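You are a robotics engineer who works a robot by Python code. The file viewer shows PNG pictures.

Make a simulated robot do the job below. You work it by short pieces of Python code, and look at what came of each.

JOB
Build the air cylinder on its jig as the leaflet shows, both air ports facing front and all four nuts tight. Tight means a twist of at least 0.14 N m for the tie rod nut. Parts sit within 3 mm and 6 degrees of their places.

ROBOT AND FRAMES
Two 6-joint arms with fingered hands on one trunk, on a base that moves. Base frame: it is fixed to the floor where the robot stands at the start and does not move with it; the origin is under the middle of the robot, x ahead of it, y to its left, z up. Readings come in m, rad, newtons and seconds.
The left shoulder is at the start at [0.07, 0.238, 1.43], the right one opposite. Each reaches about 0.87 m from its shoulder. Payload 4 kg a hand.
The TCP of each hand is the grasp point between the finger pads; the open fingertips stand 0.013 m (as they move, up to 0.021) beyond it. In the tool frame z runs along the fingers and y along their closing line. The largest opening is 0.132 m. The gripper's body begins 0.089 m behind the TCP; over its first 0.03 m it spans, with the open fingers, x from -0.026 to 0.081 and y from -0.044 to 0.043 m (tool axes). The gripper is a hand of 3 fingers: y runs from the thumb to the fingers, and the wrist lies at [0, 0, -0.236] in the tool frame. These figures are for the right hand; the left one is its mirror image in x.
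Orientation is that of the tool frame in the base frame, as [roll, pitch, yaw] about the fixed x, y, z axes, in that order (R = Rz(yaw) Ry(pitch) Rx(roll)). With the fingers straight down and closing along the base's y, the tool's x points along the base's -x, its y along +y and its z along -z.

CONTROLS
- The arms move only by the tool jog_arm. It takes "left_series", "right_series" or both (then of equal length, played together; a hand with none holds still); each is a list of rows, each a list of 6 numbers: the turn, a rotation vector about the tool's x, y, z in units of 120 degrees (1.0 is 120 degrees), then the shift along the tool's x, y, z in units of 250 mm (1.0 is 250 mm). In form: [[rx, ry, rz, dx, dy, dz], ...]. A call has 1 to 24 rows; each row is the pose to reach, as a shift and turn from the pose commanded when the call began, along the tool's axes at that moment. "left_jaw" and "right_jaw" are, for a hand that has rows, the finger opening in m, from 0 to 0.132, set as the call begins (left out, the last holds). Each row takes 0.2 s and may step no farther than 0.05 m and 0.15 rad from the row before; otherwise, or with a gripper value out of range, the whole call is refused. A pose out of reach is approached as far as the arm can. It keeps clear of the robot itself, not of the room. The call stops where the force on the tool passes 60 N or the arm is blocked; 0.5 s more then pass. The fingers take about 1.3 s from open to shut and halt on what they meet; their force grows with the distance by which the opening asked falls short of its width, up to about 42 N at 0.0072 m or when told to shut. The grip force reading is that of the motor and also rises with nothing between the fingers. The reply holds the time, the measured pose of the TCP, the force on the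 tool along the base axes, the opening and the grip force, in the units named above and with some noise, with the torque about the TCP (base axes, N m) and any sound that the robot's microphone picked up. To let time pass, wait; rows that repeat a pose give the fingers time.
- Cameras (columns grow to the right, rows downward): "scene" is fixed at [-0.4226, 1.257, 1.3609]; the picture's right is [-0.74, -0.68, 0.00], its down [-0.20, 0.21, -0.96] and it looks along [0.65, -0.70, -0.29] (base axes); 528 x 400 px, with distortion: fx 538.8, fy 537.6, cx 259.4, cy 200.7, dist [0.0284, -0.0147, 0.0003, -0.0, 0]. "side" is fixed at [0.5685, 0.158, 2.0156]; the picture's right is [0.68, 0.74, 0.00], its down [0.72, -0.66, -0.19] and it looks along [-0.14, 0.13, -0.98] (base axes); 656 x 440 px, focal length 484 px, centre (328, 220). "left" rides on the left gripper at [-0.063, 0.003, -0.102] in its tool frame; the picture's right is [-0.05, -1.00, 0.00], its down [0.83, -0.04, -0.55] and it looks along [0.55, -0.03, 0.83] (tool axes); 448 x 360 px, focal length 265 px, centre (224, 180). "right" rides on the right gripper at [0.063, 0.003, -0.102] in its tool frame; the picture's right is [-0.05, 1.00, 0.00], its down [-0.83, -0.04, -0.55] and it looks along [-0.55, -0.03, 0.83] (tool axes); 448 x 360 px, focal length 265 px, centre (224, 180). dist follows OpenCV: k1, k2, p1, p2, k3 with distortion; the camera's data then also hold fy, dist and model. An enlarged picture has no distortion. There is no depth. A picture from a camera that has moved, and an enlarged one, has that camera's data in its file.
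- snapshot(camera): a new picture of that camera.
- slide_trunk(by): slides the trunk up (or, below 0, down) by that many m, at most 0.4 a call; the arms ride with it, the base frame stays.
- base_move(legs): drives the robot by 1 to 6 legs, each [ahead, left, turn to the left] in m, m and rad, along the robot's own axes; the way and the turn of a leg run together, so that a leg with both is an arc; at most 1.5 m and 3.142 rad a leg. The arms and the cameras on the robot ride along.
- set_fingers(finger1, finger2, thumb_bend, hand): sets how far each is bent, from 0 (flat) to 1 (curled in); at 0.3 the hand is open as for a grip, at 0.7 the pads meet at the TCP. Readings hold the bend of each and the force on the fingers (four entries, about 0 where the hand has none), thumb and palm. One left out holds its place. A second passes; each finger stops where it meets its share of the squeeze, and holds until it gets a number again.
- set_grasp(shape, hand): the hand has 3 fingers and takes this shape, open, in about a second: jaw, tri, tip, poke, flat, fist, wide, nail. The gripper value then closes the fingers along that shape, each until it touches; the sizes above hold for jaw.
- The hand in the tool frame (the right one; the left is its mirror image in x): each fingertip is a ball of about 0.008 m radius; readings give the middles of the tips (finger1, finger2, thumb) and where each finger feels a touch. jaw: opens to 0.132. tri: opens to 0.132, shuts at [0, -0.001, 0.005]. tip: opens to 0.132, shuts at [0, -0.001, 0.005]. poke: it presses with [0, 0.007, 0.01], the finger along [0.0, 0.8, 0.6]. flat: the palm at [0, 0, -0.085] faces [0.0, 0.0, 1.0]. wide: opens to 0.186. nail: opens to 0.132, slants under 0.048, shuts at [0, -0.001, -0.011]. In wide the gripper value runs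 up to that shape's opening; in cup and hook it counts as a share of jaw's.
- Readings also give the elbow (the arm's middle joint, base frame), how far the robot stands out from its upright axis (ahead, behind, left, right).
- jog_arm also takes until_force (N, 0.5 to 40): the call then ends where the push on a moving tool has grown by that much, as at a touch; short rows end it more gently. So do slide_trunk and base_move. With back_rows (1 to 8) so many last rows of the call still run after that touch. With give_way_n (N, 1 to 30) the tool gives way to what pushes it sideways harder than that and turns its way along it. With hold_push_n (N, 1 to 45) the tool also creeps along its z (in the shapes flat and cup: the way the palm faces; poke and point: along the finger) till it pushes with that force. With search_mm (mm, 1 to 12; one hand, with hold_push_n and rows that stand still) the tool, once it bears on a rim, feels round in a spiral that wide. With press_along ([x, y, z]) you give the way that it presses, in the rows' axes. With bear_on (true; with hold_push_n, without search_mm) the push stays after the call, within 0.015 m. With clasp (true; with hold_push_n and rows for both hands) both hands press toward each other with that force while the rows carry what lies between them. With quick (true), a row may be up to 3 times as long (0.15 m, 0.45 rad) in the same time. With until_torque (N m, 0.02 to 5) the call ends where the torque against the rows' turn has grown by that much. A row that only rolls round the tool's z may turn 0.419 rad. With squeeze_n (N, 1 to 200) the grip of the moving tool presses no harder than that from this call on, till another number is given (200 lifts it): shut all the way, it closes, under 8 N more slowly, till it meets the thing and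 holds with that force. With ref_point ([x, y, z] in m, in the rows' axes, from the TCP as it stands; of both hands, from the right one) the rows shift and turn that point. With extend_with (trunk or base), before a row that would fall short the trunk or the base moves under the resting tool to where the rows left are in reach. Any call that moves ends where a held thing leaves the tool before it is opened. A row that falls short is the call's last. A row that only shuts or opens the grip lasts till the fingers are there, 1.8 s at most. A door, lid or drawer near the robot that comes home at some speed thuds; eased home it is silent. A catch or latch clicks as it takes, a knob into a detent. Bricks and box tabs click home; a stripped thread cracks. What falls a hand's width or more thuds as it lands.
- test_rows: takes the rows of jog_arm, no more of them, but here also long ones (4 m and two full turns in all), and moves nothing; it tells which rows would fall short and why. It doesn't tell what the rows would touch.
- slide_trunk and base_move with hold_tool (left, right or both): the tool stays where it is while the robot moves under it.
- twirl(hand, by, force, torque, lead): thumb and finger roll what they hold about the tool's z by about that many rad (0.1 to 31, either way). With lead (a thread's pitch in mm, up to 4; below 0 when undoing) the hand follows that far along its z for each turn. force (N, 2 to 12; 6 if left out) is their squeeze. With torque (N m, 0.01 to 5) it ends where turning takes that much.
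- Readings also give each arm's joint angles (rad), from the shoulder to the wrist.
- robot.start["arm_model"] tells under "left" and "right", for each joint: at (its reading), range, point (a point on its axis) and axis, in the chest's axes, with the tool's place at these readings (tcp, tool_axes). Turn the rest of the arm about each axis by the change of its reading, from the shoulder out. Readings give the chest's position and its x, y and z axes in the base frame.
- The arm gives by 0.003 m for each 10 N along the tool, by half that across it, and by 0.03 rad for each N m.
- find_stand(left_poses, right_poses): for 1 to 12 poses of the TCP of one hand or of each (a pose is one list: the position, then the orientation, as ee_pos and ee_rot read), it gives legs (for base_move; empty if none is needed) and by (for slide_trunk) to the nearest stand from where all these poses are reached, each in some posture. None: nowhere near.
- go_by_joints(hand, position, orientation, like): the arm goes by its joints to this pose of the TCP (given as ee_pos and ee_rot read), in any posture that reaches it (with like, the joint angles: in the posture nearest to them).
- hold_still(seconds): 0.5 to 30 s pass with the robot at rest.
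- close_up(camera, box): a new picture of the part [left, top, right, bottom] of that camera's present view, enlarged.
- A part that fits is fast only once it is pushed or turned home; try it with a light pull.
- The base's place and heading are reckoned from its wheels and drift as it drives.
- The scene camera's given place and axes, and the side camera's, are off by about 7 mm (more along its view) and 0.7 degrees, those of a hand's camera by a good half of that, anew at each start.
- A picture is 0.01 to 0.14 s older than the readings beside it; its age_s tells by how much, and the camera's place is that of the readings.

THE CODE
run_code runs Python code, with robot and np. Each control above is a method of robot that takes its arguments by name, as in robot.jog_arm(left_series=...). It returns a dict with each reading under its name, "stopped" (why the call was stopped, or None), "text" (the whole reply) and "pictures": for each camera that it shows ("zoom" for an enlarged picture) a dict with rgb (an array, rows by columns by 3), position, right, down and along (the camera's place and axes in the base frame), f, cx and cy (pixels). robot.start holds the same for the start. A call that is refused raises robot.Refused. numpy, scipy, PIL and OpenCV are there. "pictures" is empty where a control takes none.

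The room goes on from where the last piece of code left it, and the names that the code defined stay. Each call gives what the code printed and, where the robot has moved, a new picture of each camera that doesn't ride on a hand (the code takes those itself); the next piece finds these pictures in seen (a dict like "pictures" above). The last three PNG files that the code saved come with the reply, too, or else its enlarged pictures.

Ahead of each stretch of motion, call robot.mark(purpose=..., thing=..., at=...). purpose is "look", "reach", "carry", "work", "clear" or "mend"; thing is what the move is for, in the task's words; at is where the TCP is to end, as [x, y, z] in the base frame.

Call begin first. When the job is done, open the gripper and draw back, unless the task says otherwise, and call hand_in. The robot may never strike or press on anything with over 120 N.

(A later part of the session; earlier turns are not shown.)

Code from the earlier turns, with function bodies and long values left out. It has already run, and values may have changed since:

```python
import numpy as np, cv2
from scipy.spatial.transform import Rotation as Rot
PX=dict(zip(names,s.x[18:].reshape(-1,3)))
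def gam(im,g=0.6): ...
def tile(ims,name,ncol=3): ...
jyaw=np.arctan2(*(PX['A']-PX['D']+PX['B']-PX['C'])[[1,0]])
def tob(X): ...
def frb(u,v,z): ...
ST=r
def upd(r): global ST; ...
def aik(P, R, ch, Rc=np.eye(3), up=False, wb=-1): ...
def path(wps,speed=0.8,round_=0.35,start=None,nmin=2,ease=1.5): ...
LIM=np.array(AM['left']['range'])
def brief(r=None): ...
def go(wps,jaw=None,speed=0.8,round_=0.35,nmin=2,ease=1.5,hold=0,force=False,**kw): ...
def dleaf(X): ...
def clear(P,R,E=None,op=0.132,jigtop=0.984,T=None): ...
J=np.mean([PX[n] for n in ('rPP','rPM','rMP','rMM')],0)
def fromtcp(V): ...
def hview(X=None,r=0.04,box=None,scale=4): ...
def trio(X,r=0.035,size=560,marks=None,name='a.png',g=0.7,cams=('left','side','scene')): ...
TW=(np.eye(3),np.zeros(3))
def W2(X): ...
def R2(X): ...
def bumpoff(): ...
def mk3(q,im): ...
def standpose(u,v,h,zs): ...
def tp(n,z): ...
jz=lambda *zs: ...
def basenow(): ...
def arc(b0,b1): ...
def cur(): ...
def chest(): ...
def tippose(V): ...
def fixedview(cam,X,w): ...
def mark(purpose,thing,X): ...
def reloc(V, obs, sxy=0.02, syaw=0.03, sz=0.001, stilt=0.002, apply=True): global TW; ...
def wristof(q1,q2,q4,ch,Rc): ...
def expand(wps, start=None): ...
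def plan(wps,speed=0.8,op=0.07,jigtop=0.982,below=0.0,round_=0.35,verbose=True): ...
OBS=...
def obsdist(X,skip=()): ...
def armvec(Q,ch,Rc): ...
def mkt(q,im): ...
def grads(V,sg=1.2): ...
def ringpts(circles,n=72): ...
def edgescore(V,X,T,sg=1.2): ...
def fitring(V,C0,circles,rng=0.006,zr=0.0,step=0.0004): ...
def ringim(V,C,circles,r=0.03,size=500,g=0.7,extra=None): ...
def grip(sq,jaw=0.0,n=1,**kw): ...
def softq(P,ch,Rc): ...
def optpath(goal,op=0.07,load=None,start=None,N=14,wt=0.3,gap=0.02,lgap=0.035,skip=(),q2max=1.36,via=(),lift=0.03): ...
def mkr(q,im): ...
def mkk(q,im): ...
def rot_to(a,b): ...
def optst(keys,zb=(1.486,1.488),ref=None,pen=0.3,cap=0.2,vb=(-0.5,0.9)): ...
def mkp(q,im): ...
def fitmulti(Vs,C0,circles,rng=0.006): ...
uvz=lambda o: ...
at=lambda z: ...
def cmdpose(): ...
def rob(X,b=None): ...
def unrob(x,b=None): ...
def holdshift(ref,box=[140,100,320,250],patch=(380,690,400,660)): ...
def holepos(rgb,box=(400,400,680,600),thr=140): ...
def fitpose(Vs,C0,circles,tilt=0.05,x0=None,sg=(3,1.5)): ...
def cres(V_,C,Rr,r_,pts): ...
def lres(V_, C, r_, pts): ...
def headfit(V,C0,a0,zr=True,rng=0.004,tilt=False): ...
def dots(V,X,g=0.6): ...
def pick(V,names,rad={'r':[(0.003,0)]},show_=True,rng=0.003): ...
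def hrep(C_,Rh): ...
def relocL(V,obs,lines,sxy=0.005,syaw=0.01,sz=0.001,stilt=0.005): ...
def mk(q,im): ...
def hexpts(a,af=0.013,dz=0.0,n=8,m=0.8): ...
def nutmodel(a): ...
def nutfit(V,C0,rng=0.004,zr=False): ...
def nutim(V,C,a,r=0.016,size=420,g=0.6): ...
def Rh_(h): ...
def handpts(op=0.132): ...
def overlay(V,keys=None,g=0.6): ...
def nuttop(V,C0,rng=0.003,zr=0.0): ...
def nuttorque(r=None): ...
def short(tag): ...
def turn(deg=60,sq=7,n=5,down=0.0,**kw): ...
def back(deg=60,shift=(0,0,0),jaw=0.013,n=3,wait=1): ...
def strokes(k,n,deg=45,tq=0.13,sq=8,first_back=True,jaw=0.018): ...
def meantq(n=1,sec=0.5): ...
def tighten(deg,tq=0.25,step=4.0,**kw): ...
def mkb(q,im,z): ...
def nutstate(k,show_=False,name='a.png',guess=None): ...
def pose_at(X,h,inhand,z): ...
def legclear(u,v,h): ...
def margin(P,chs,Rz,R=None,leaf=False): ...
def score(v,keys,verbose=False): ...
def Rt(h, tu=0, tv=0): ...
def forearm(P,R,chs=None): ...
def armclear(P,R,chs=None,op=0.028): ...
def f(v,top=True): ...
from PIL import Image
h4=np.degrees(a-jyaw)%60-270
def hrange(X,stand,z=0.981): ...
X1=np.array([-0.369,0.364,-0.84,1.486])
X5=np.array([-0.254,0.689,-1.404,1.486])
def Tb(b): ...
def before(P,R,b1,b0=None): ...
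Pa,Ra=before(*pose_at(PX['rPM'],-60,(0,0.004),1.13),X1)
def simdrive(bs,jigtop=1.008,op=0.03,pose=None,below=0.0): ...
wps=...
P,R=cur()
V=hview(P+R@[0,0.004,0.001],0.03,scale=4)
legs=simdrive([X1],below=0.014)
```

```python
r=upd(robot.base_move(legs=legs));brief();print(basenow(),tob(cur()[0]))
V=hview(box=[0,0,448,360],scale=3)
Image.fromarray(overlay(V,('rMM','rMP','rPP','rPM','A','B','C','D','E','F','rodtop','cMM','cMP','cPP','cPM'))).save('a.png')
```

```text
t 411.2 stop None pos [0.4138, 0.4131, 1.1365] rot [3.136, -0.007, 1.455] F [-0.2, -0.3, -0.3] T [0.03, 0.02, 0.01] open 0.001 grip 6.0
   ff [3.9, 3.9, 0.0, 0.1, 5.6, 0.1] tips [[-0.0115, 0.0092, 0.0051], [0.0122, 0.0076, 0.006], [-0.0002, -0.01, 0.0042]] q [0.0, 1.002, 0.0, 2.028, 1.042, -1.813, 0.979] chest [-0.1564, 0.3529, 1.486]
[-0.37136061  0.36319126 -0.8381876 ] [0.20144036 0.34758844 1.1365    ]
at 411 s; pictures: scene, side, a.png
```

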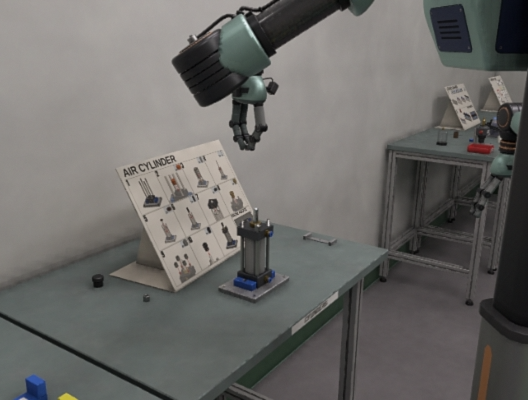

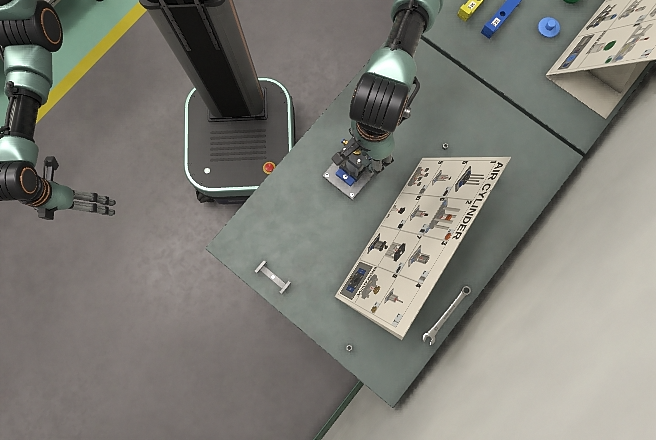

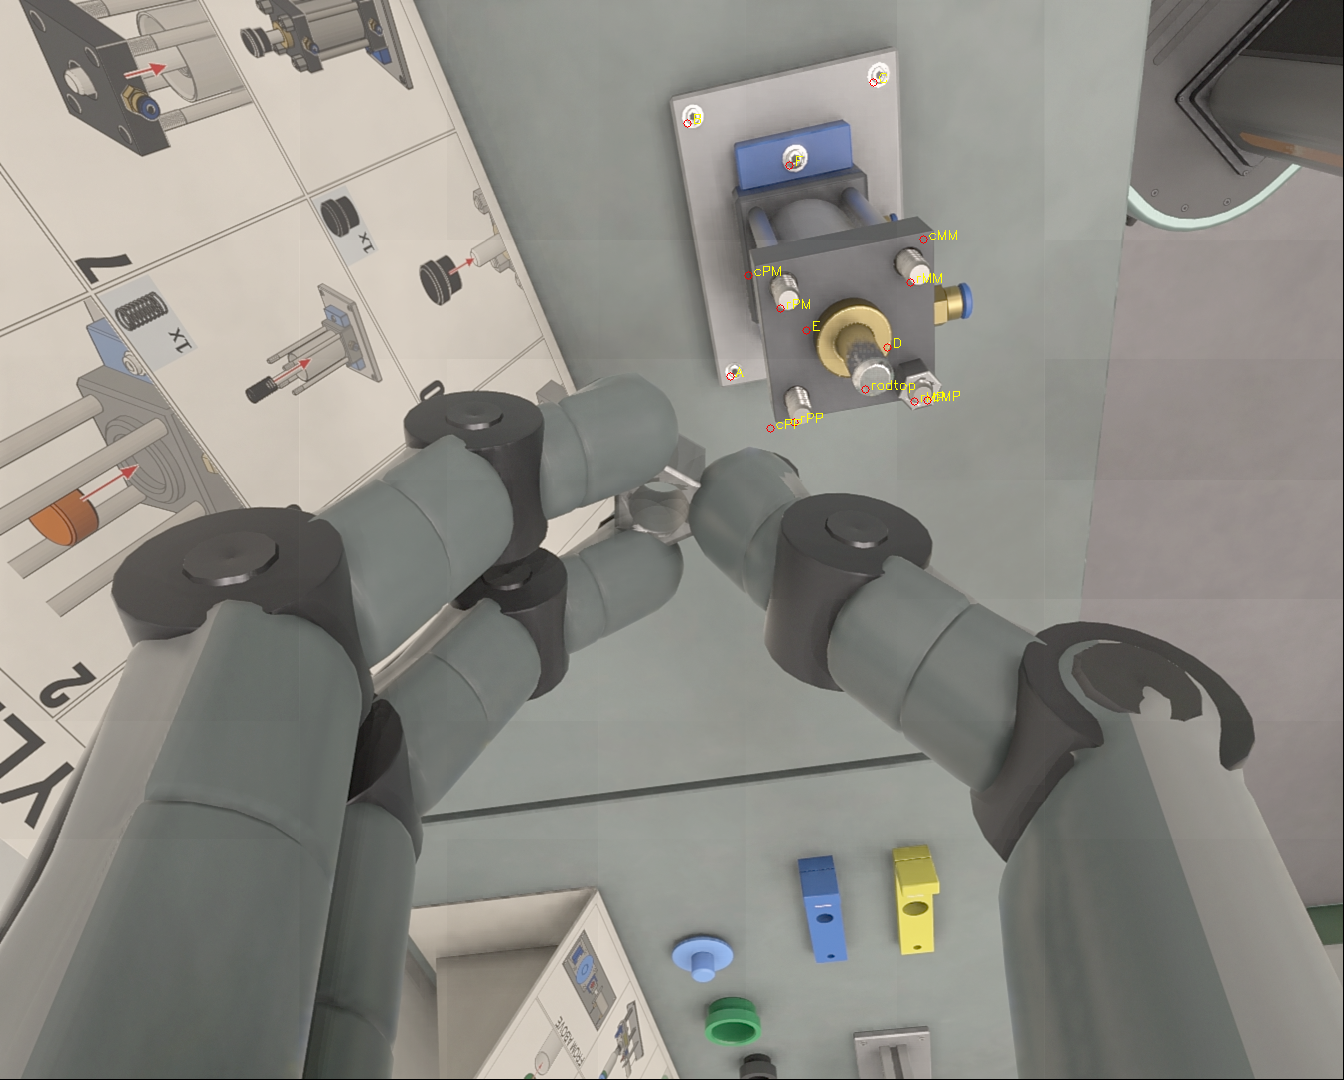

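```python
reloc(V,[('B',693,116),('C',879,74),('F',795,157),('A',735,372),('rPM',788,299),('rMM',919,274),('rPP',799,413),('rodtop',874,377)])
V=hview(np.r_[J[:2],0.90],0.085,scale=5)
obs=pick(V,['B','C','F','A','rPM','rMM','rPP','rodtop'],rng=0.002)
reloc(V,obs)
P,R=cur();Vn=hview(P+R@[0,0.004,0.001],0.016,scale=6)
print(tob(P))
```

```text
reloc [0.0022, 0.0033, 0.0003, -0.0006, -0.0002, 0.0026] sd [0.0005, 0.0006, 0.0008, 0.0017, 0.0017, 0.005] res [[-0.1, -0.6], [0.1, 0.4], [0.0, 1.0], [-0.7, -1.7], [-0.7, -1.1], [-0.5, -1.9], [2.1, 1.1], [-0.2, 2.5]]
reloc [0.0002, -0.0007, -0.0003, 0.0005, 0.0008, -0.0021] sd [0.0004, 0.0005, 0.0006, 0.0014, 0.0013, 0.0031] res [[0.3, 0.1], [0.3, 0.2], [0.5, 1.5], [0.1, -1.0], [-0.8, -0.6], [-0.6, -1.7], [-0.1, -0.1], [0.7, 1.6]]
[0.20424863 0.34984946 1.1365    ]
at 411 s; pictures: c.png
```

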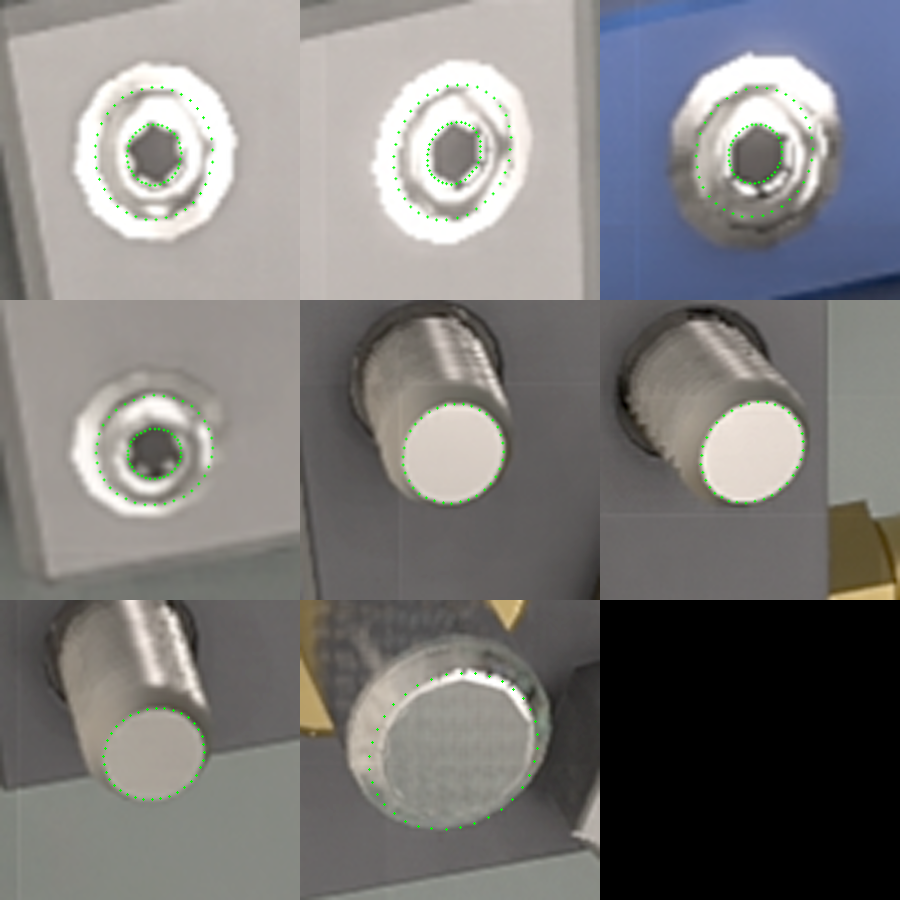

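```python
INH=np.array([-0.0005,0.004])
Pg,Rg=pose_at(PX['rPM'],-60,INH,1.003)
r=go([(Pg+[0,0,0.04],Rg),(Pg,Rg)],speed=0.7)
P,R=cur();print('rod in tool',(R.T@(PX['rPM']-P)*1000).round(1))
V=hview(box=[60,0,400,260],scale=4)
Image.fromarray(overlay(V,('rMM','rMP','rPP','rPM','A','B','C','D','E','F','rodtop','cMM','cMP','cPP','cPM','bPM'))).save('a.png')
```

```text
t 413.8 stop None pos [0.3764, 0.4314, 1.0043] rot [3.14, -0.002, 2.226] F [0.1, -0.2, -0.5] T [-0.03, -0.01, 0.01] open 0.001 grip 6.4
   ff [4.2, 3.9, 0.0, 0.0, 5.8, 0.1] tips [[-0.0115, 0.0092, 0.0051], [0.0122, 0.0076, 0.006], [-0.0002, -0.01, 0.0042]] q [-0.239, 0.773, 0.0, 1.929, 0.745, -1.593, 1.611] chest [-0.1571, 0.3545, 1.4858]
   >> left joints allow a turn about the tool's z of: [4.538, -1.396]
rod in tool [-1.4  4.3 23.2]
at 414 s; pictures: scene, side, a.png
```

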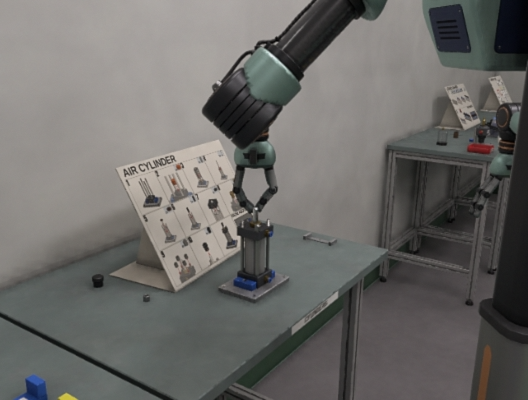

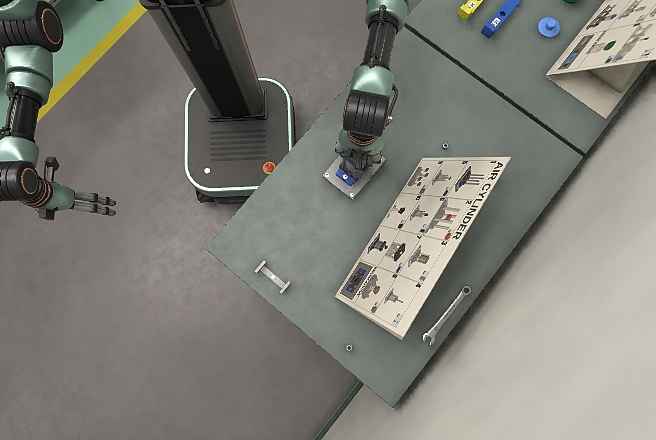

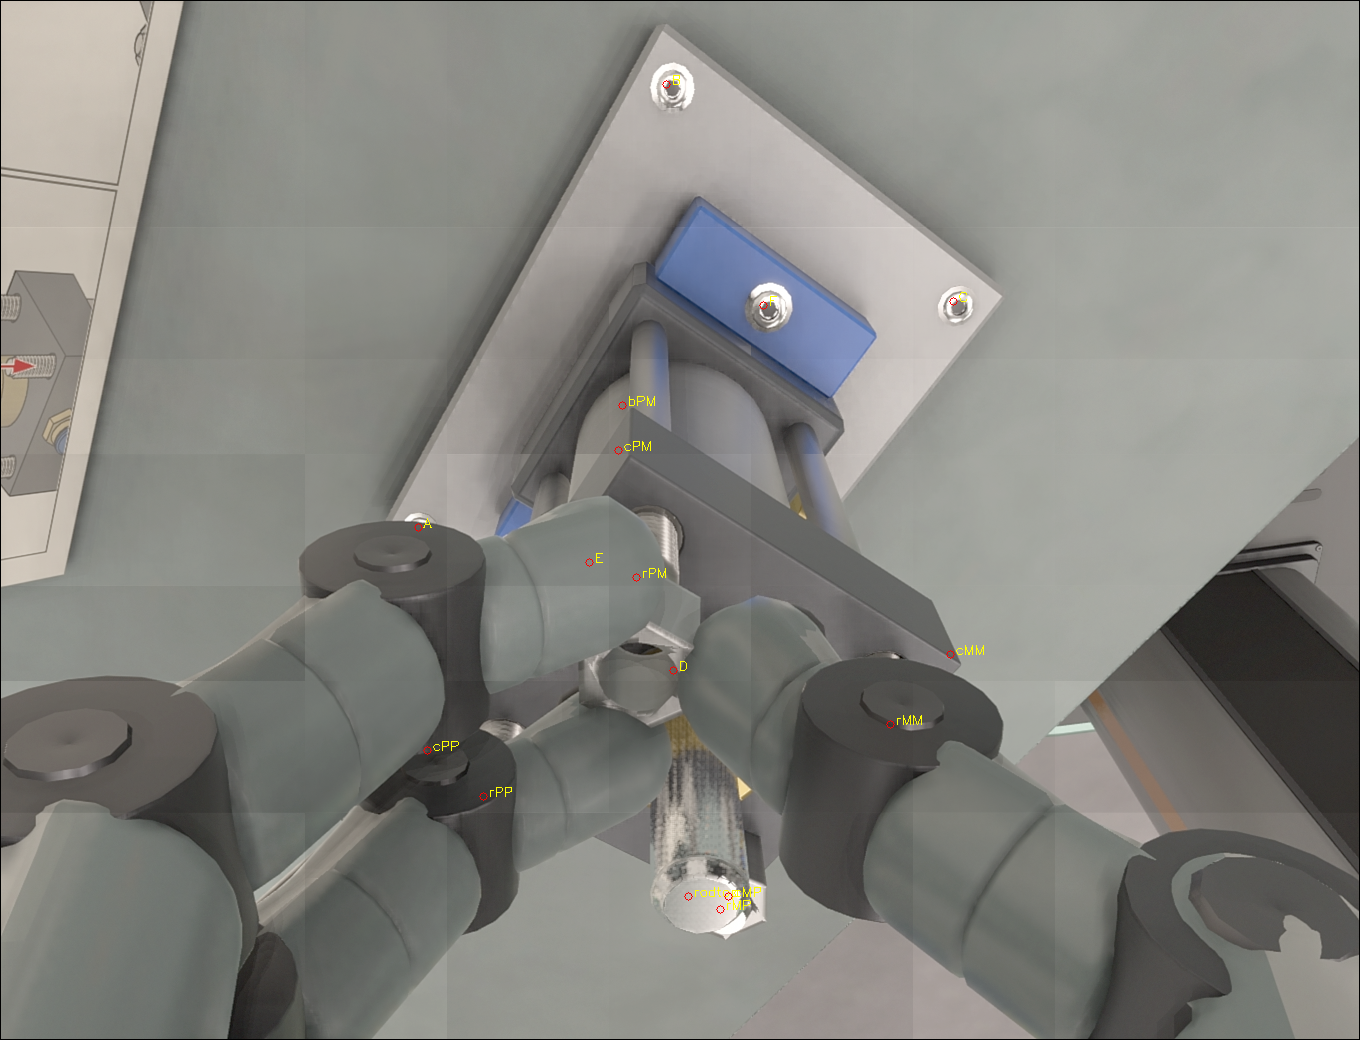

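```python
obs=pick(V,['B','C','F'],rng=0.003)
reloc(V,obs+[('cPM',630,459),('bPM',632,409),('cMM',961,663),('rodtop',700,905)])
P,R=cur();print('rod in tool',(R.T@(PX['rPM']-P)*1000).round(1))
Vn=hview(P+R@[0,0.004,0.004],0.024,scale=6)
Cn,an,sc=nutfit(Vn,P+R@[-0.0005,0.004,0.001],rng=0.002);print('nut in tool',(R.T@(Cn-P)*1000).round(1),sc)
Xr=np.r_[PX['rPM'][:2],0.9665]
im=dots(Vn,np.r_[Cn+nutmodel(an)[0],Xr+ringpts([(0.004,0),(0.004,0.006),(0.0048,0)],40)[0]],0.6)
Image.fromarray(im).save('a.png')
```

```text
reloc [0.0015, 0.0005, -0.0009, -0.001, 0.0013, 0.0051] sd [0.0002, 0.0002, 0.0003, 0.0014, 0.0014, 0.0032] res [[1.5, 0.6], [-0.1, -2.1], [0.2, 1.4], [-0.0, -1.7], [0.4, 1.8], [-0.8, -0.8], [-0.5, 0.6]]
rod in tool [-0.9  2.8 23.2]
nut in tool [-0.7  4.   1. ] 0.3823688663886241
at 414 s; pictures: c.png, a.png
```

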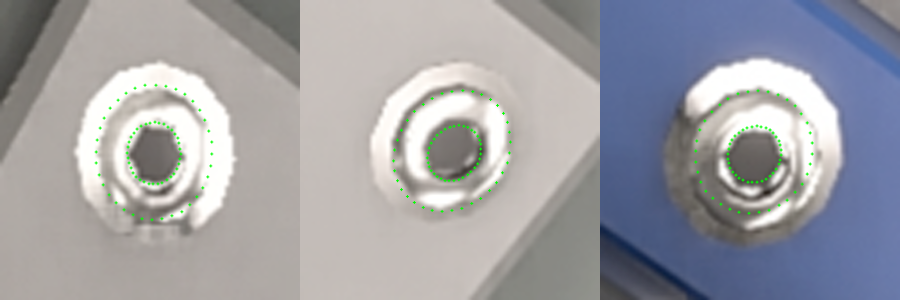

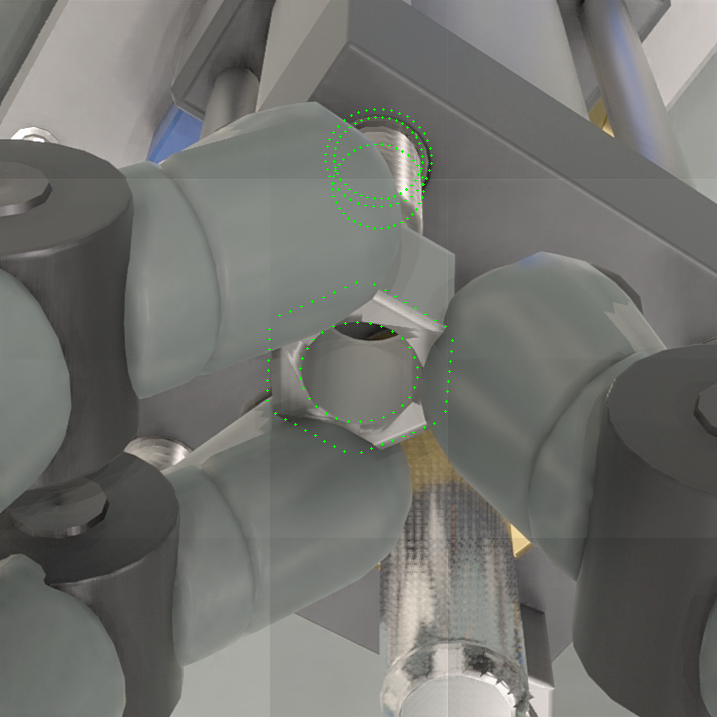

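```python
INH=np.array([-0.0009,0.0039])
Pg,Rg=pose_at(PX['rPM'],-60,INH,0.997)
r=go([(Pg,Rg),(np.r_[Pg[:2],0.9825],Rg)],speed=0.06,round_=0.03,until_force=2.5)
P,R=cur();print('rod in tool',(R.T@(PX['rPM']-P)*1000).round(1),P)
REF=[0.0,0.004,0]
s=nutstate('rPM',True)
```

```text
t 416.4 stop stopped in row 10 (left hand): the force on the tool changed by as much as was asked; the commanded pose now lies on the row's line, as far along as the tool got pos [0.3754, 0.4316, 0.9839] rot [-3.141, -0.003, 2.217] F [0.9, -0.8, -1.9] T [-0.01, -0.02, 0.0] open 0.0013 grip 5.8
   ff [4.8, 4.2, 0.1, 0.1, 5.6, 0.0] tips [[-0.0115, 0.0092, 0.0051], [0.0114, 0.0066, 0.0052], [-0.0002, -0.01, 0.0042]] q [-0.232, 0.712, 0.0, 1.881, 0.689, -1.578, 1.555] chest [-0.1569, 0.3546, 1.4858]
   >> left joints allow a turn about the tool's z of: [4.538, -1.396] | stopped in row 10 (left hand): the force on the tool changed by as much as was asked; the commanded pose now lies on the row's line, as far along as the tool got
rod in tool [-1.6  3.5  2.8] [0.36715979 0.42274258 0.9839    ]
  axis in tool mm [0.1 4.  2.9] nut top-rod top 0.57 hex phase -1.9 abs 27.8 phi -15.6 scores 0.95 0.51
at 416 s; pictures: scene, side, a.png
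```

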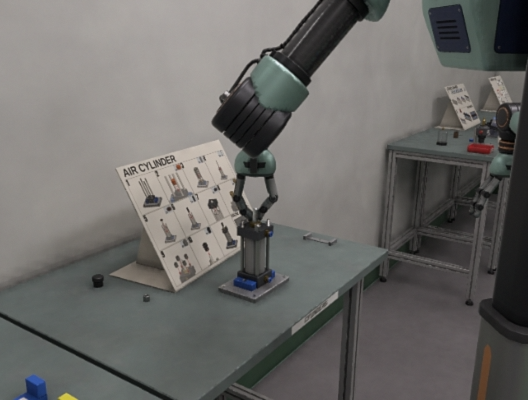

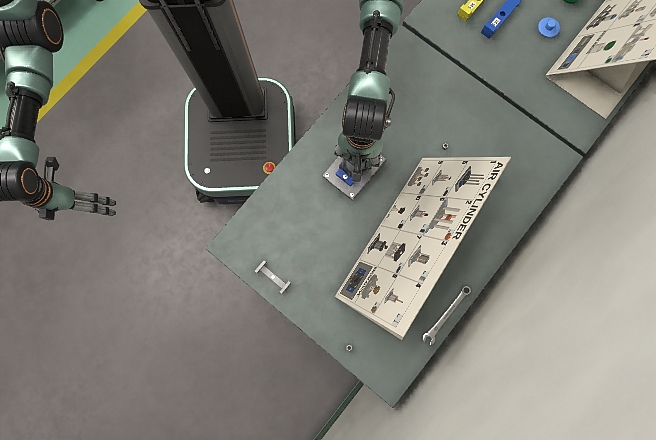

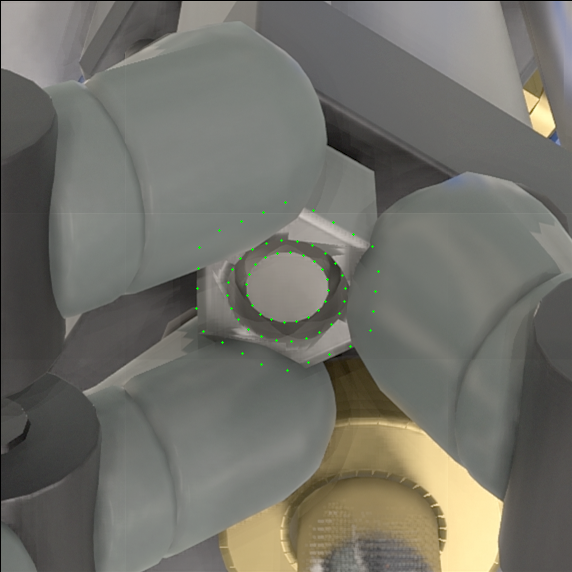

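```python
mark('work','second nut: run it down',np.r_[PX['rPM'][:2],0.980])
REF=[0.0,0.004,0]
rows=[[0,0,30/120*k/4,0,0,0.0004*k/4/0.25] for k in range(1,5)]
upd(robot.jog_arm(left_series=rows,ref_point=REF,until_torque=0.13));short(' turn')
s=nutstate('rPM');ims=[s['im']]
REFO=[0.006,-0.0005,0]
def backto(s,deg,z=None,jaw=0.018,ref=None,wait=1):
    # open, turn back by deg round the nut's axis and bring the axis to ref (tool axes), TCP to height z
    ref=np.array(REFO if ref is None else ref,float);P,R=cur();x=np.r_[s['x'][:2],0]
    dz=0 if z is None else P[2]-z
    Rz=Rot.from_rotvec([0,0,-np.radians(deg)]).as_matrix()
    sh=Rz@(x-ref)+[0,0,dz]
    small=np.linalg.norm((x-ref)[:2])<0.0007 and abs(dz)<0.0006
    if small: sh=np.zeros(3);n=max(1,int(np.ceil(abs(deg)/22)));x=ref
    else: n=max(2,int(np.ceil(np.radians(abs(deg))/0.145)))
    rows=[[0,0,0,0,0,0]]*wait+[[0,0,-deg/120*k/n,*map(float,sh*k/n/0.25)] for k in range(1,n+1)]
    upd(robot.jog_arm(left_series=rows,left_jaw=jaw,ref_point=[float(v) for v in x]));short(' back')
d=(27-s['ph'])%60
d=60-d
print('back by',d)
backto(s,d,z=0.9805)
REF=REFO
s=nutstate('rPM');ims.append(s['im']);tile(ims,'a.png')
```

```text
turn t 417.6 pos [0.3765, 0.4315, 0.9843] yaw 1.694 F [-1.4, 1.3, 0.5] Tz 0.024 open 0.0014 ff [4.1, 4.9, 0.0, 0.0, 6.0]  
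  axis in tool mm [0.6 3.9 3.3] nut top-rod top 0.48 hex phase 2.7 abs 2.5 phi -45.6 scores 1.0 0.54
back by 35.745731224070035
 back t 420.0 pos [0.3838, 0.4301, 0.9815] yaw 2.323 F [-1.0, -0.3, -0.1] Tz -0.062 open 0.0168 ff [0.0, 0.0, 0.0, 0.0, 0.0]  
  axis in tool mm [ 6.2 -1.2  0.5] nut top-rod top 0.71 hex phase 0.0 abs 2.8 phi -9.5 scores 1.0 0.69
at 420 s; pictures: scene, side, a.png
```

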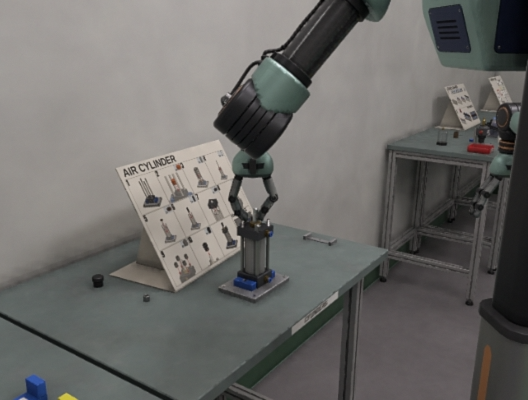

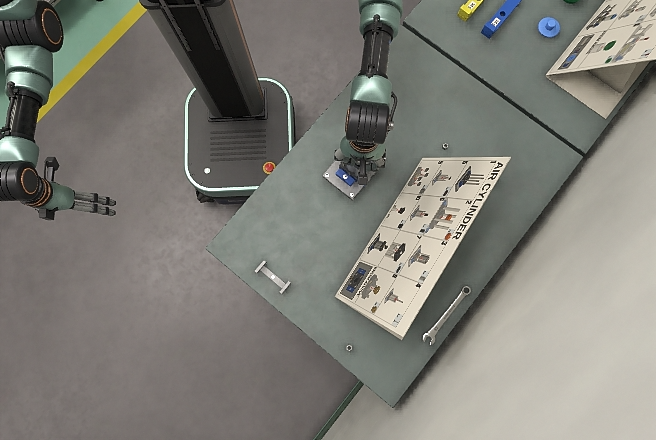

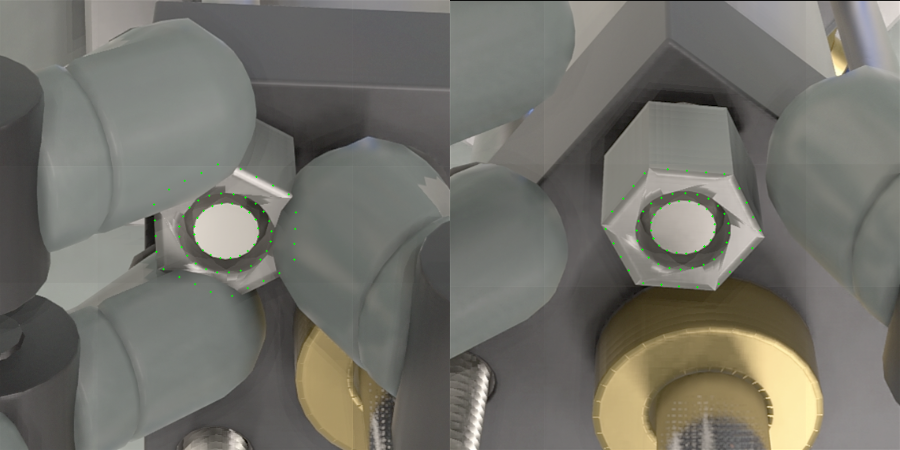

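```python
def turn2(deg=60,sq=8,jaw=0.007,n=4,tq=0.13,down=0.0):
    rows=[[0,0,0,0,0,0]]+[[0,0,deg/120*k/n,0,0,down*k/n/0.25] for k in range(1,n+1)]
    upd(robot.jog_arm(left_series=rows,left_jaw=jaw,squeeze_n=sq,ref_point=REF,until_torque=tq));short(' turn')
def run(k,s,n,z=0.980,stopdz=-2.5,jaw=0.007,sq=8):
    # s: state with the hand open and square to the flats; ends open, ready for the next stroke
    ims=[]
    for i in range(n):
        deg=min(62,s['phi']+52)
        turn2(deg,jaw=jaw,sq=sq)
        s2=nutstate(k);ims.append(s2['im'])
        if ST['stopped'] or np.abs(ST['left_force']).max()>7 or abs(s2['ph']-s['ph'])>14: tile(ims[-6:],'a.png');print('  halt closed');return s2
        s2['x']=np.array(REF)+(s['x']-REF)
        backto(s2,60+np.clip(s2['ph'],-8,8),z=z)
        s=nutstate(k);ims.append(s['im'])
        if ST['stopped'] or s['dz']<stopdz or abs(s['ph'])>12 or np.linalg.norm((s['x']-REF)[:2])>0.003: break
    tile(ims[-6:],'a.png');return s
s=run('rPM',s,3)
```

```text
turn t 421.7 pos [0.3792, 0.4257, 0.9808] yaw 1.584 F [-1.9, -1.8, 0.4] Tz 0.038 open 0.0093 ff [0.0, 3.3, 0.0, 0.1, 6.8]  
  axis in tool mm [ 6.8  0.5 -0.2] nut top-rod top 0.47 hex phase 4.5 abs 25.0 phi -51.9 scores 1.0 0.64
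 back t 424.5 pos [0.3839, 0.431, 0.9792] yaw 2.704 F [-0.3, 0.5, 2.1] Tz -0.018 open 0.0175 ff [0.1, 2.0, 0.1, 0.0, 0.0]  
  axis in tool mm [ 5.9 -1.1 -1.8] nut top-rod top 0.61 hex phase 2.1 abs 26.7 phi 12.3 scores 1.0 0.79
 turn t 426.7 pos [0.3817, 0.4233, 0.9816] yaw 1.678 F [1.2, -1.3, 1.7] Tz 0.036 open 0.0059 ff [0.1, 0.9, 0.1, 0.0, 3.5]  stopped in row 5 (left hand): the torque grew by the amount asked; the commanded pose is now the measured one
  axis in tool mm [ 9.8 -1.3  0.4] nut top-rod top 1.68 hex phase 29.0 abs 54.8 phi -46.5 scores 0.53 0.51
  halt closed
at 427 s; pictures: scene, side, a.png
```

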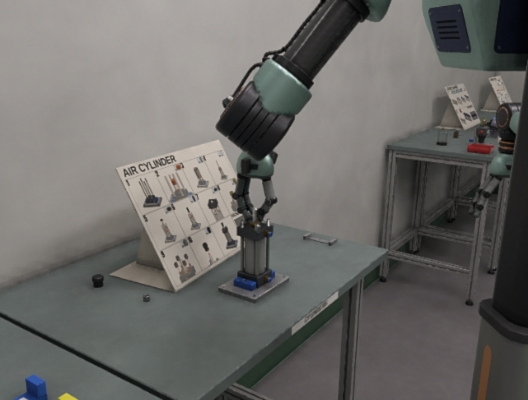

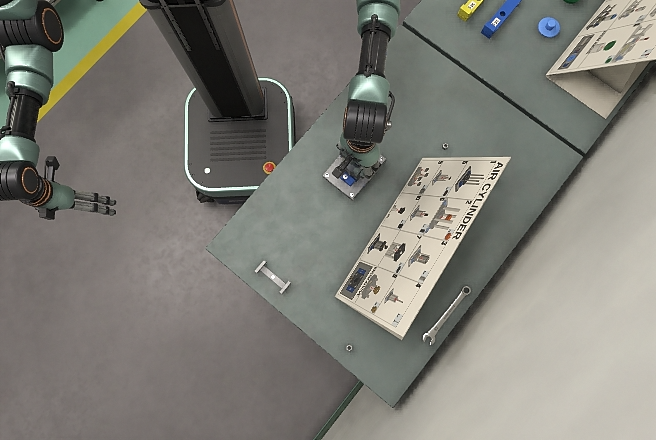

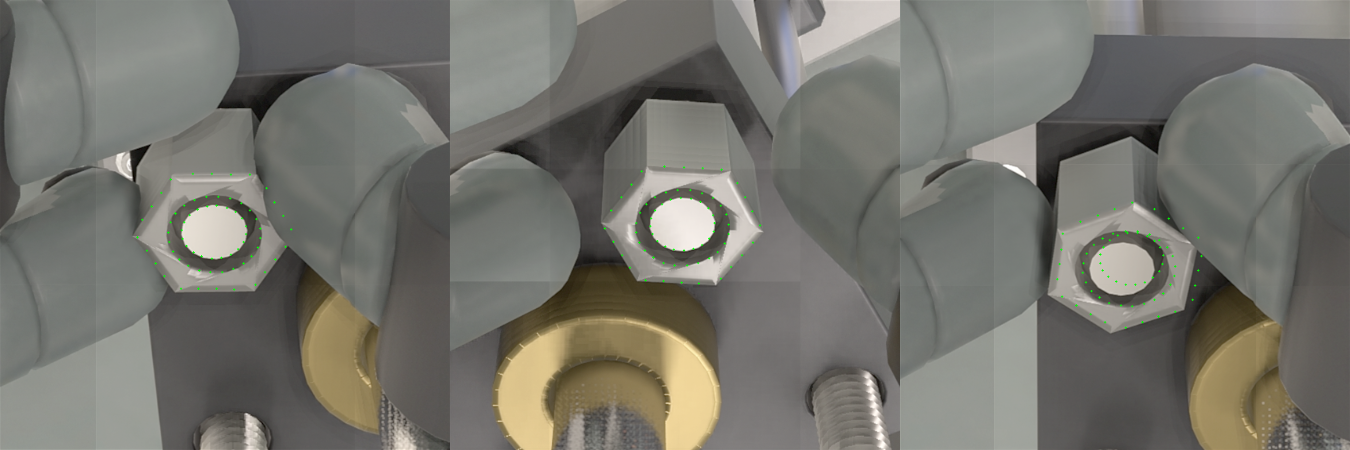

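```python
s=nutstate('rPM',True,guess=[0.011,0.0005,0])
brief();Pc,Rc_=cmdpose()
print(tob(cur()[0]),tob(PX['rPM']))
V=hview(np.r_[PX['rPM'][:2],0.972],0.04,scale=5);Image.fromarray(gam(V['rgb'],0.7)).save('b.png')
```

```text
axis in tool mm [11.  -0.5  0.4] nut top-rod top 0.15 hex phase 22.4 abs 48.2 phi -46.5 scores 1.0 0.71
t 426.7 stop stopped in row 5 (left hand): the torque grew by the amount asked; the commanded pose is now the measured one pos [0.3817, 0.4233, 0.9816] rot [-3.141, 0.017, 1.678] F [1.2, -1.3, 1.7] T [-0.04, 0.06, 0.03] open 0.0059 grip 0.0
   ff [0.1, 0.9, 0.1, 0.0, 3.5, 0.1] tips [[-0.0125, 0.0106, 0.0055], [0.0119, 0.0122, 0.0061], [0.0, -0.0119, 0.0043]] q [-0.208, 0.686, 0.0, 1.854, 0.677, -1.569, 0.99] chest [-0.1553, 0.3562, 1.4854]
   >> left joints allow a turn about the tool's z of: [4.014, -1.92] | stopped in row 5 (left hand): the torque grew by the amount asked; the commanded pose is now the measured one
cmd-meas mm [-0.5 -2.1 -2.6] mrad [ 0.7 -2.   5.3] rms 0.73
[0.17535844 0.3645572  0.9816    ] [0.1740179  0.37390432 0.98110406]
at 427 s; pictures: scene, side, a.png, b.png
```

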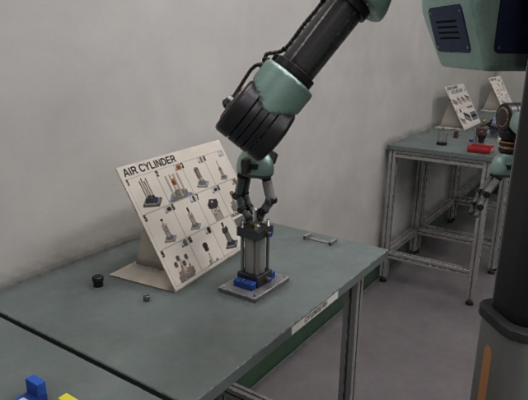

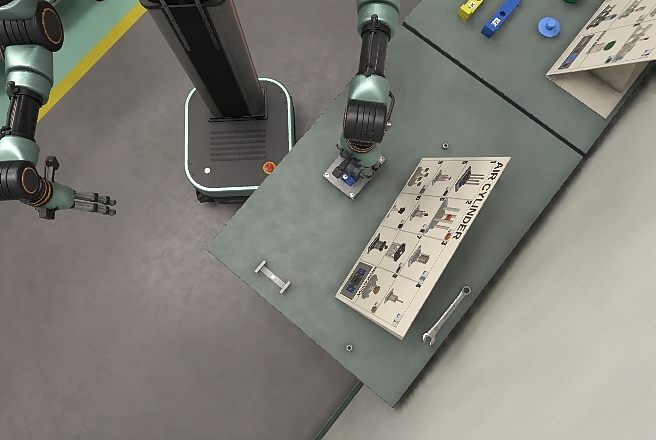

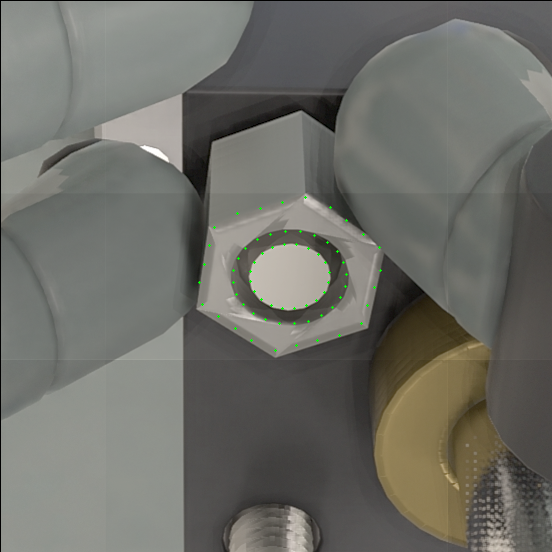

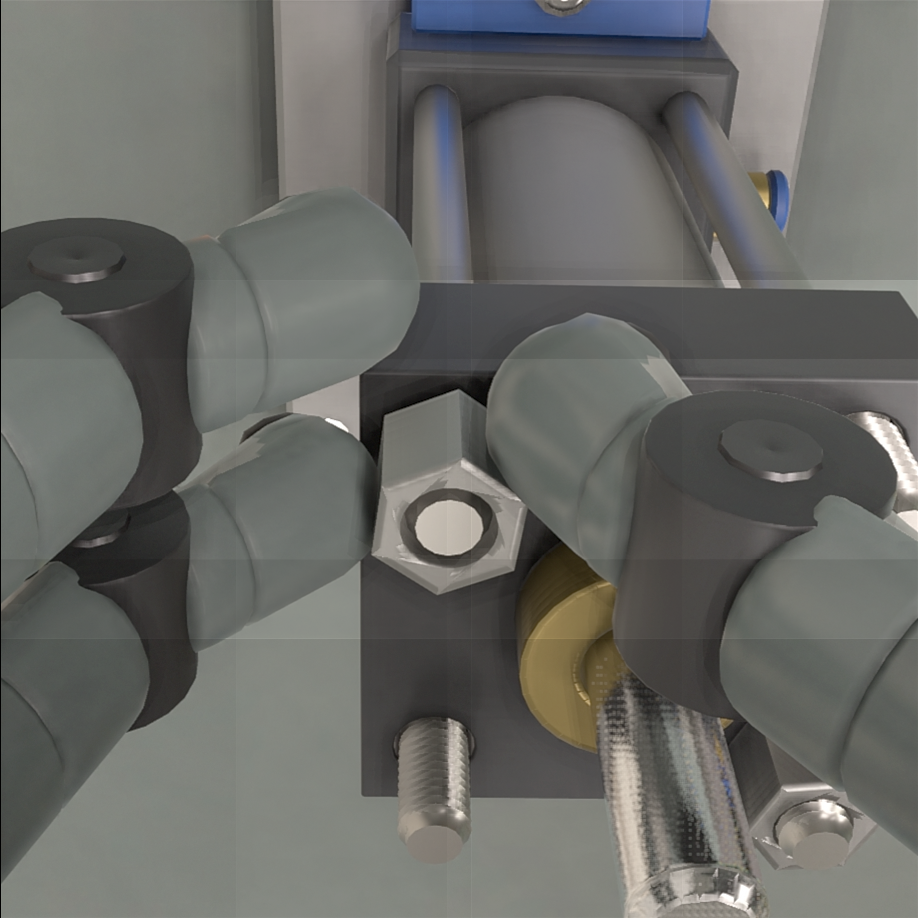

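```python
backto(s,22.4,z=0.9816+0.003)
s=nutstate('rPM',True);Pc,Rc_=cmdpose()
```

```text
back t 428.2 pos [0.3809, 0.4273, 0.9816] yaw 2.078 F [-0.7, 0.5, 0.5] Tz -0.002 open 0.018 ff [0.0, 0.1, 0.0, 0.1, 0.1]  
  axis in tool mm [5.6 0.4 0.5] nut top-rod top 0.24 hex phase 5.5 abs 54.2 phi -23.6 scores 0.98 0.79
cmd-meas mm [ 2.  -0.2  0.1] mrad [-1.9 -6.  -3.6] rms 0.73
at 428 s; pictures: scene, side, a.png
```

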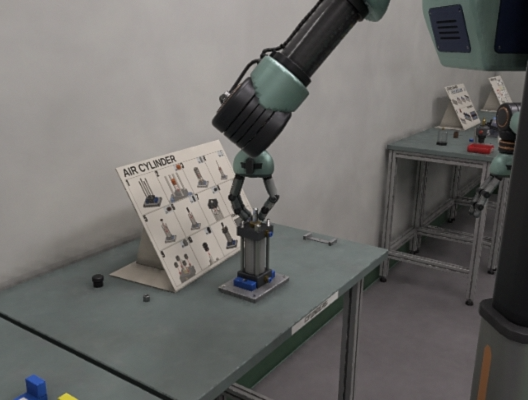

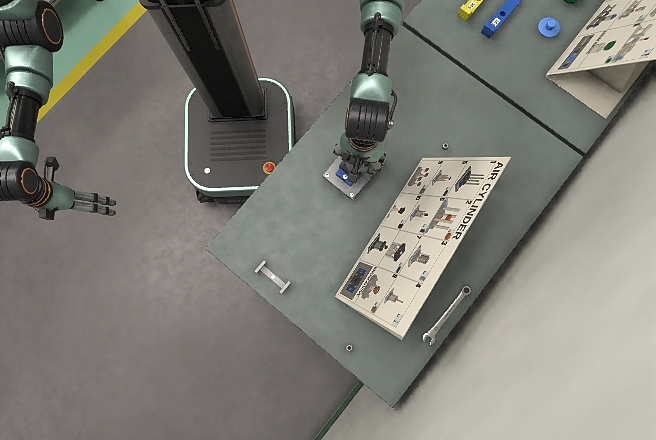

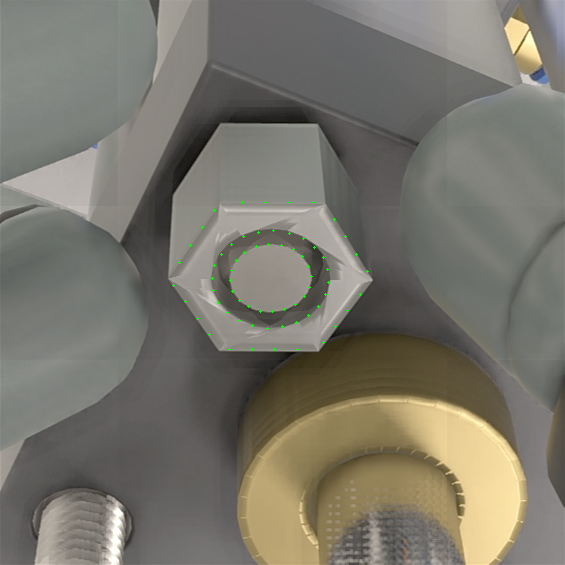

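```python
def turn2(deg=60,sq=8,jaw=0.007,n=4,tq=None,down=0.0):
    rows=[[0,0,0,0,0,0]]+[[0,0,deg/120*k/n,0,0,down*k/n/0.25] for k in range(1,n+1)]
    kw={} if tq is None else dict(until_torque=tq)
    upd(robot.jog_arm(left_series=rows,left_jaw=jaw,squeeze_n=sq,ref_point=REF,**kw));short(' turn')
def run(k,s,n,z=None,stopdz=-2.5,jaw=0.007,sq=8,end=-52):
    ims=[]
    for i in range(n):
        deg=min(62,s['phi']-end)
        turn2(deg,jaw=jaw,sq=sq,n=4 if deg>40 else 3)
        s2=nutstate(k);ims.append(s2['im'])
        if ST['stopped'] or np.abs(ST['left_force']).max()>7 or abs(s2['ph'])>16: tile(ims[-6:],'a.png');print('  halt closed');return s2
        e=((s['x']+s2['x'])/2-REF)*[1,1,0]
        s2['x']=np.array(REF)+(e*0.7 if np.linalg.norm(e)>0.0013 else 0)
        backto(s2,60+np.clip(s2['ph']-3,-4,4)*0.5,z=z)
        s=nutstate(k);ims.append(s['im'])
        if ST['stopped'] or s['dz']<stopdz or abs(s['ph'])>14 or np.linalg.norm((s['x']-REF)[:2])>0.003 or max(ST['left_finger forces'])>1.5: break
    tile(ims[-6:],'a.png');return s
s=run('rPM',s,4)
```

```text
turn t 429.7 pos [0.378, 0.4264, 0.9836] yaw 1.574 F [-2.4, -2.6, -0.6] Tz -0.026 open 0.0103 ff [0.0, 1.1, 0.1, 0.0, 4.0]  
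  axis in tool mm [6.1 0.9 2.5] nut top-rod top 0.05 hex phase 12.4 abs 32.2 phi -52.5 scores 1.0 0.66
Traceback (most recent call last):
  File "code212", line 18, in <module>
    s=run('rPM',s,4)
  File "code212", line 14, in run
    backto(s2,60+np.clip(s2['ph']-3,-4,4)*0.5,z=z)
    ~~~~~~^^^^^^^^^^^^^^^^^^^^^^^^^^^^^^^^^^^^^^^^
  File "code208", line 17, in backto
    upd(robot.jog_arm(left_series=rows,left_jaw=jaw,ref_point=[float(v) for v in x]));short(' back')
        ~~~~~~~~~~~~~^^^^^^^^^^^^^^^^^^^^^^^^^^^^^^^^^^^^^^^^^^^^^^^^^^^^^^^^^^^^^^^
Refused: row 2 steps farther than a row can; nothing moved
at 430 s; pictures: scene, side, 2571_zoom.png, 2572_zoom.png, 2573_zoom.png
```

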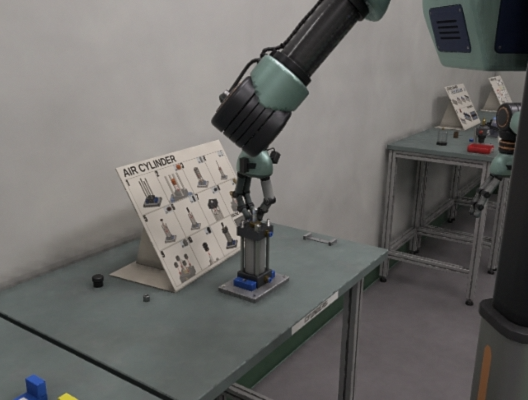

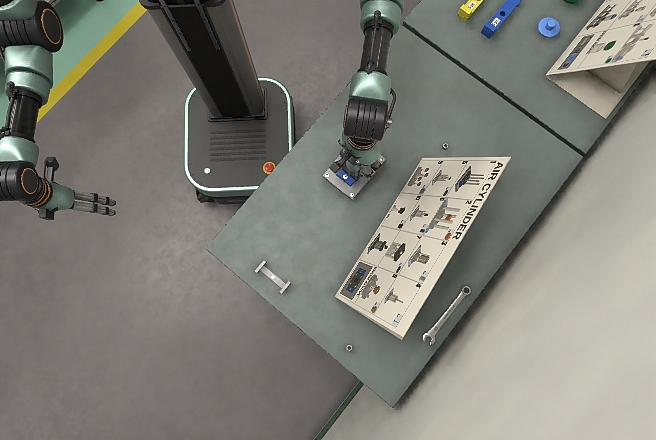

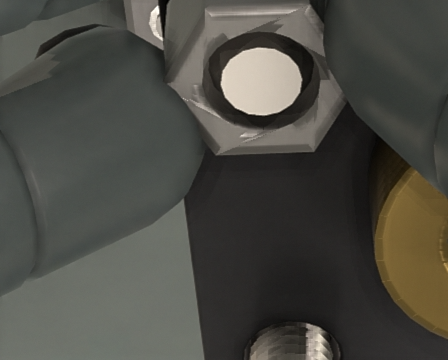

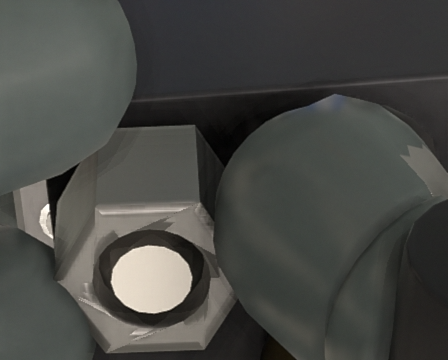

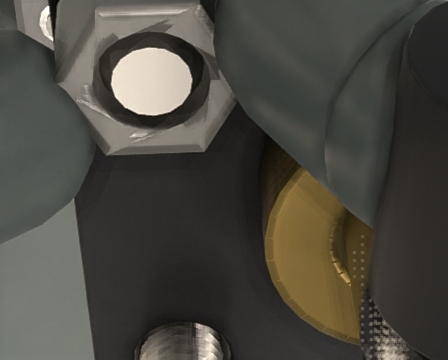

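```python
def backto(s,deg,z=None,jaw=0.018,ref=None,wait=1):
    ref=np.array(REFO if ref is None else ref,float);P,R=cur();x=np.r_[s['x'][:2],0]
    dz=0 if z is None else P[2]-z
    Rz=Rot.from_rotvec([0,0,-np.radians(deg)]).as_matrix()
    sh=Rz@(x-ref)+[0,0,dz]
    small=np.linalg.norm((x-ref)[:2])<0.0007 and abs(dz)<0.0006
    if small: sh=np.zeros(3);n=max(1,int(np.ceil(abs(deg)/16.5)));x=ref
    else: n=max(2,int(np.ceil(np.radians(abs(deg))/0.145)))
    rows=[[0,0,0,0,0,0]]*wait+[[0,0,-deg/120*k/n,*map(float,sh*k/n/0.25)] for k in range(1,n+1)]
    upd(robot.jog_arm(left_series=rows,left_jaw=jaw,ref_point=[float(v) for v in x]));short(' back')
backto(dict(x=np.array(REF)),63)
s=nutstate('rPM')
if abs(s['ph'])<14: s=run('rPM',s,3)
```

```text
back t 432.2 pos [0.3861, 0.4314, 0.9821] yaw 2.676 F [-0.5, -0.3, 0.1] Tz 0.027 open 0.0177 ff [0.0, 0.0, 0.0, 0.1, 0.0]  
  axis in tool mm [ 7.3 -1.4  1. ] nut top-rod top 0.2 hex phase 4.3 abs 27.3 phi 10.7 scores 1.0 0.77
 turn t 433.9 pos [0.3801, 0.4247, 0.9804] yaw 1.594 F [-1.3, -2.7, 0.1] Tz 0.0 open 0.009 ff [0.0, 4.2, 0.0, 0.0, 6.5]  
  axis in tool mm [ 7.6 -0.1 -0.8] nut top-rod top -0.0 hex phase 19.6 abs 40.7 phi -51.3 scores 1.0 0.77
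  halt closed
at 434 s; pictures: scene, side, a.png
```

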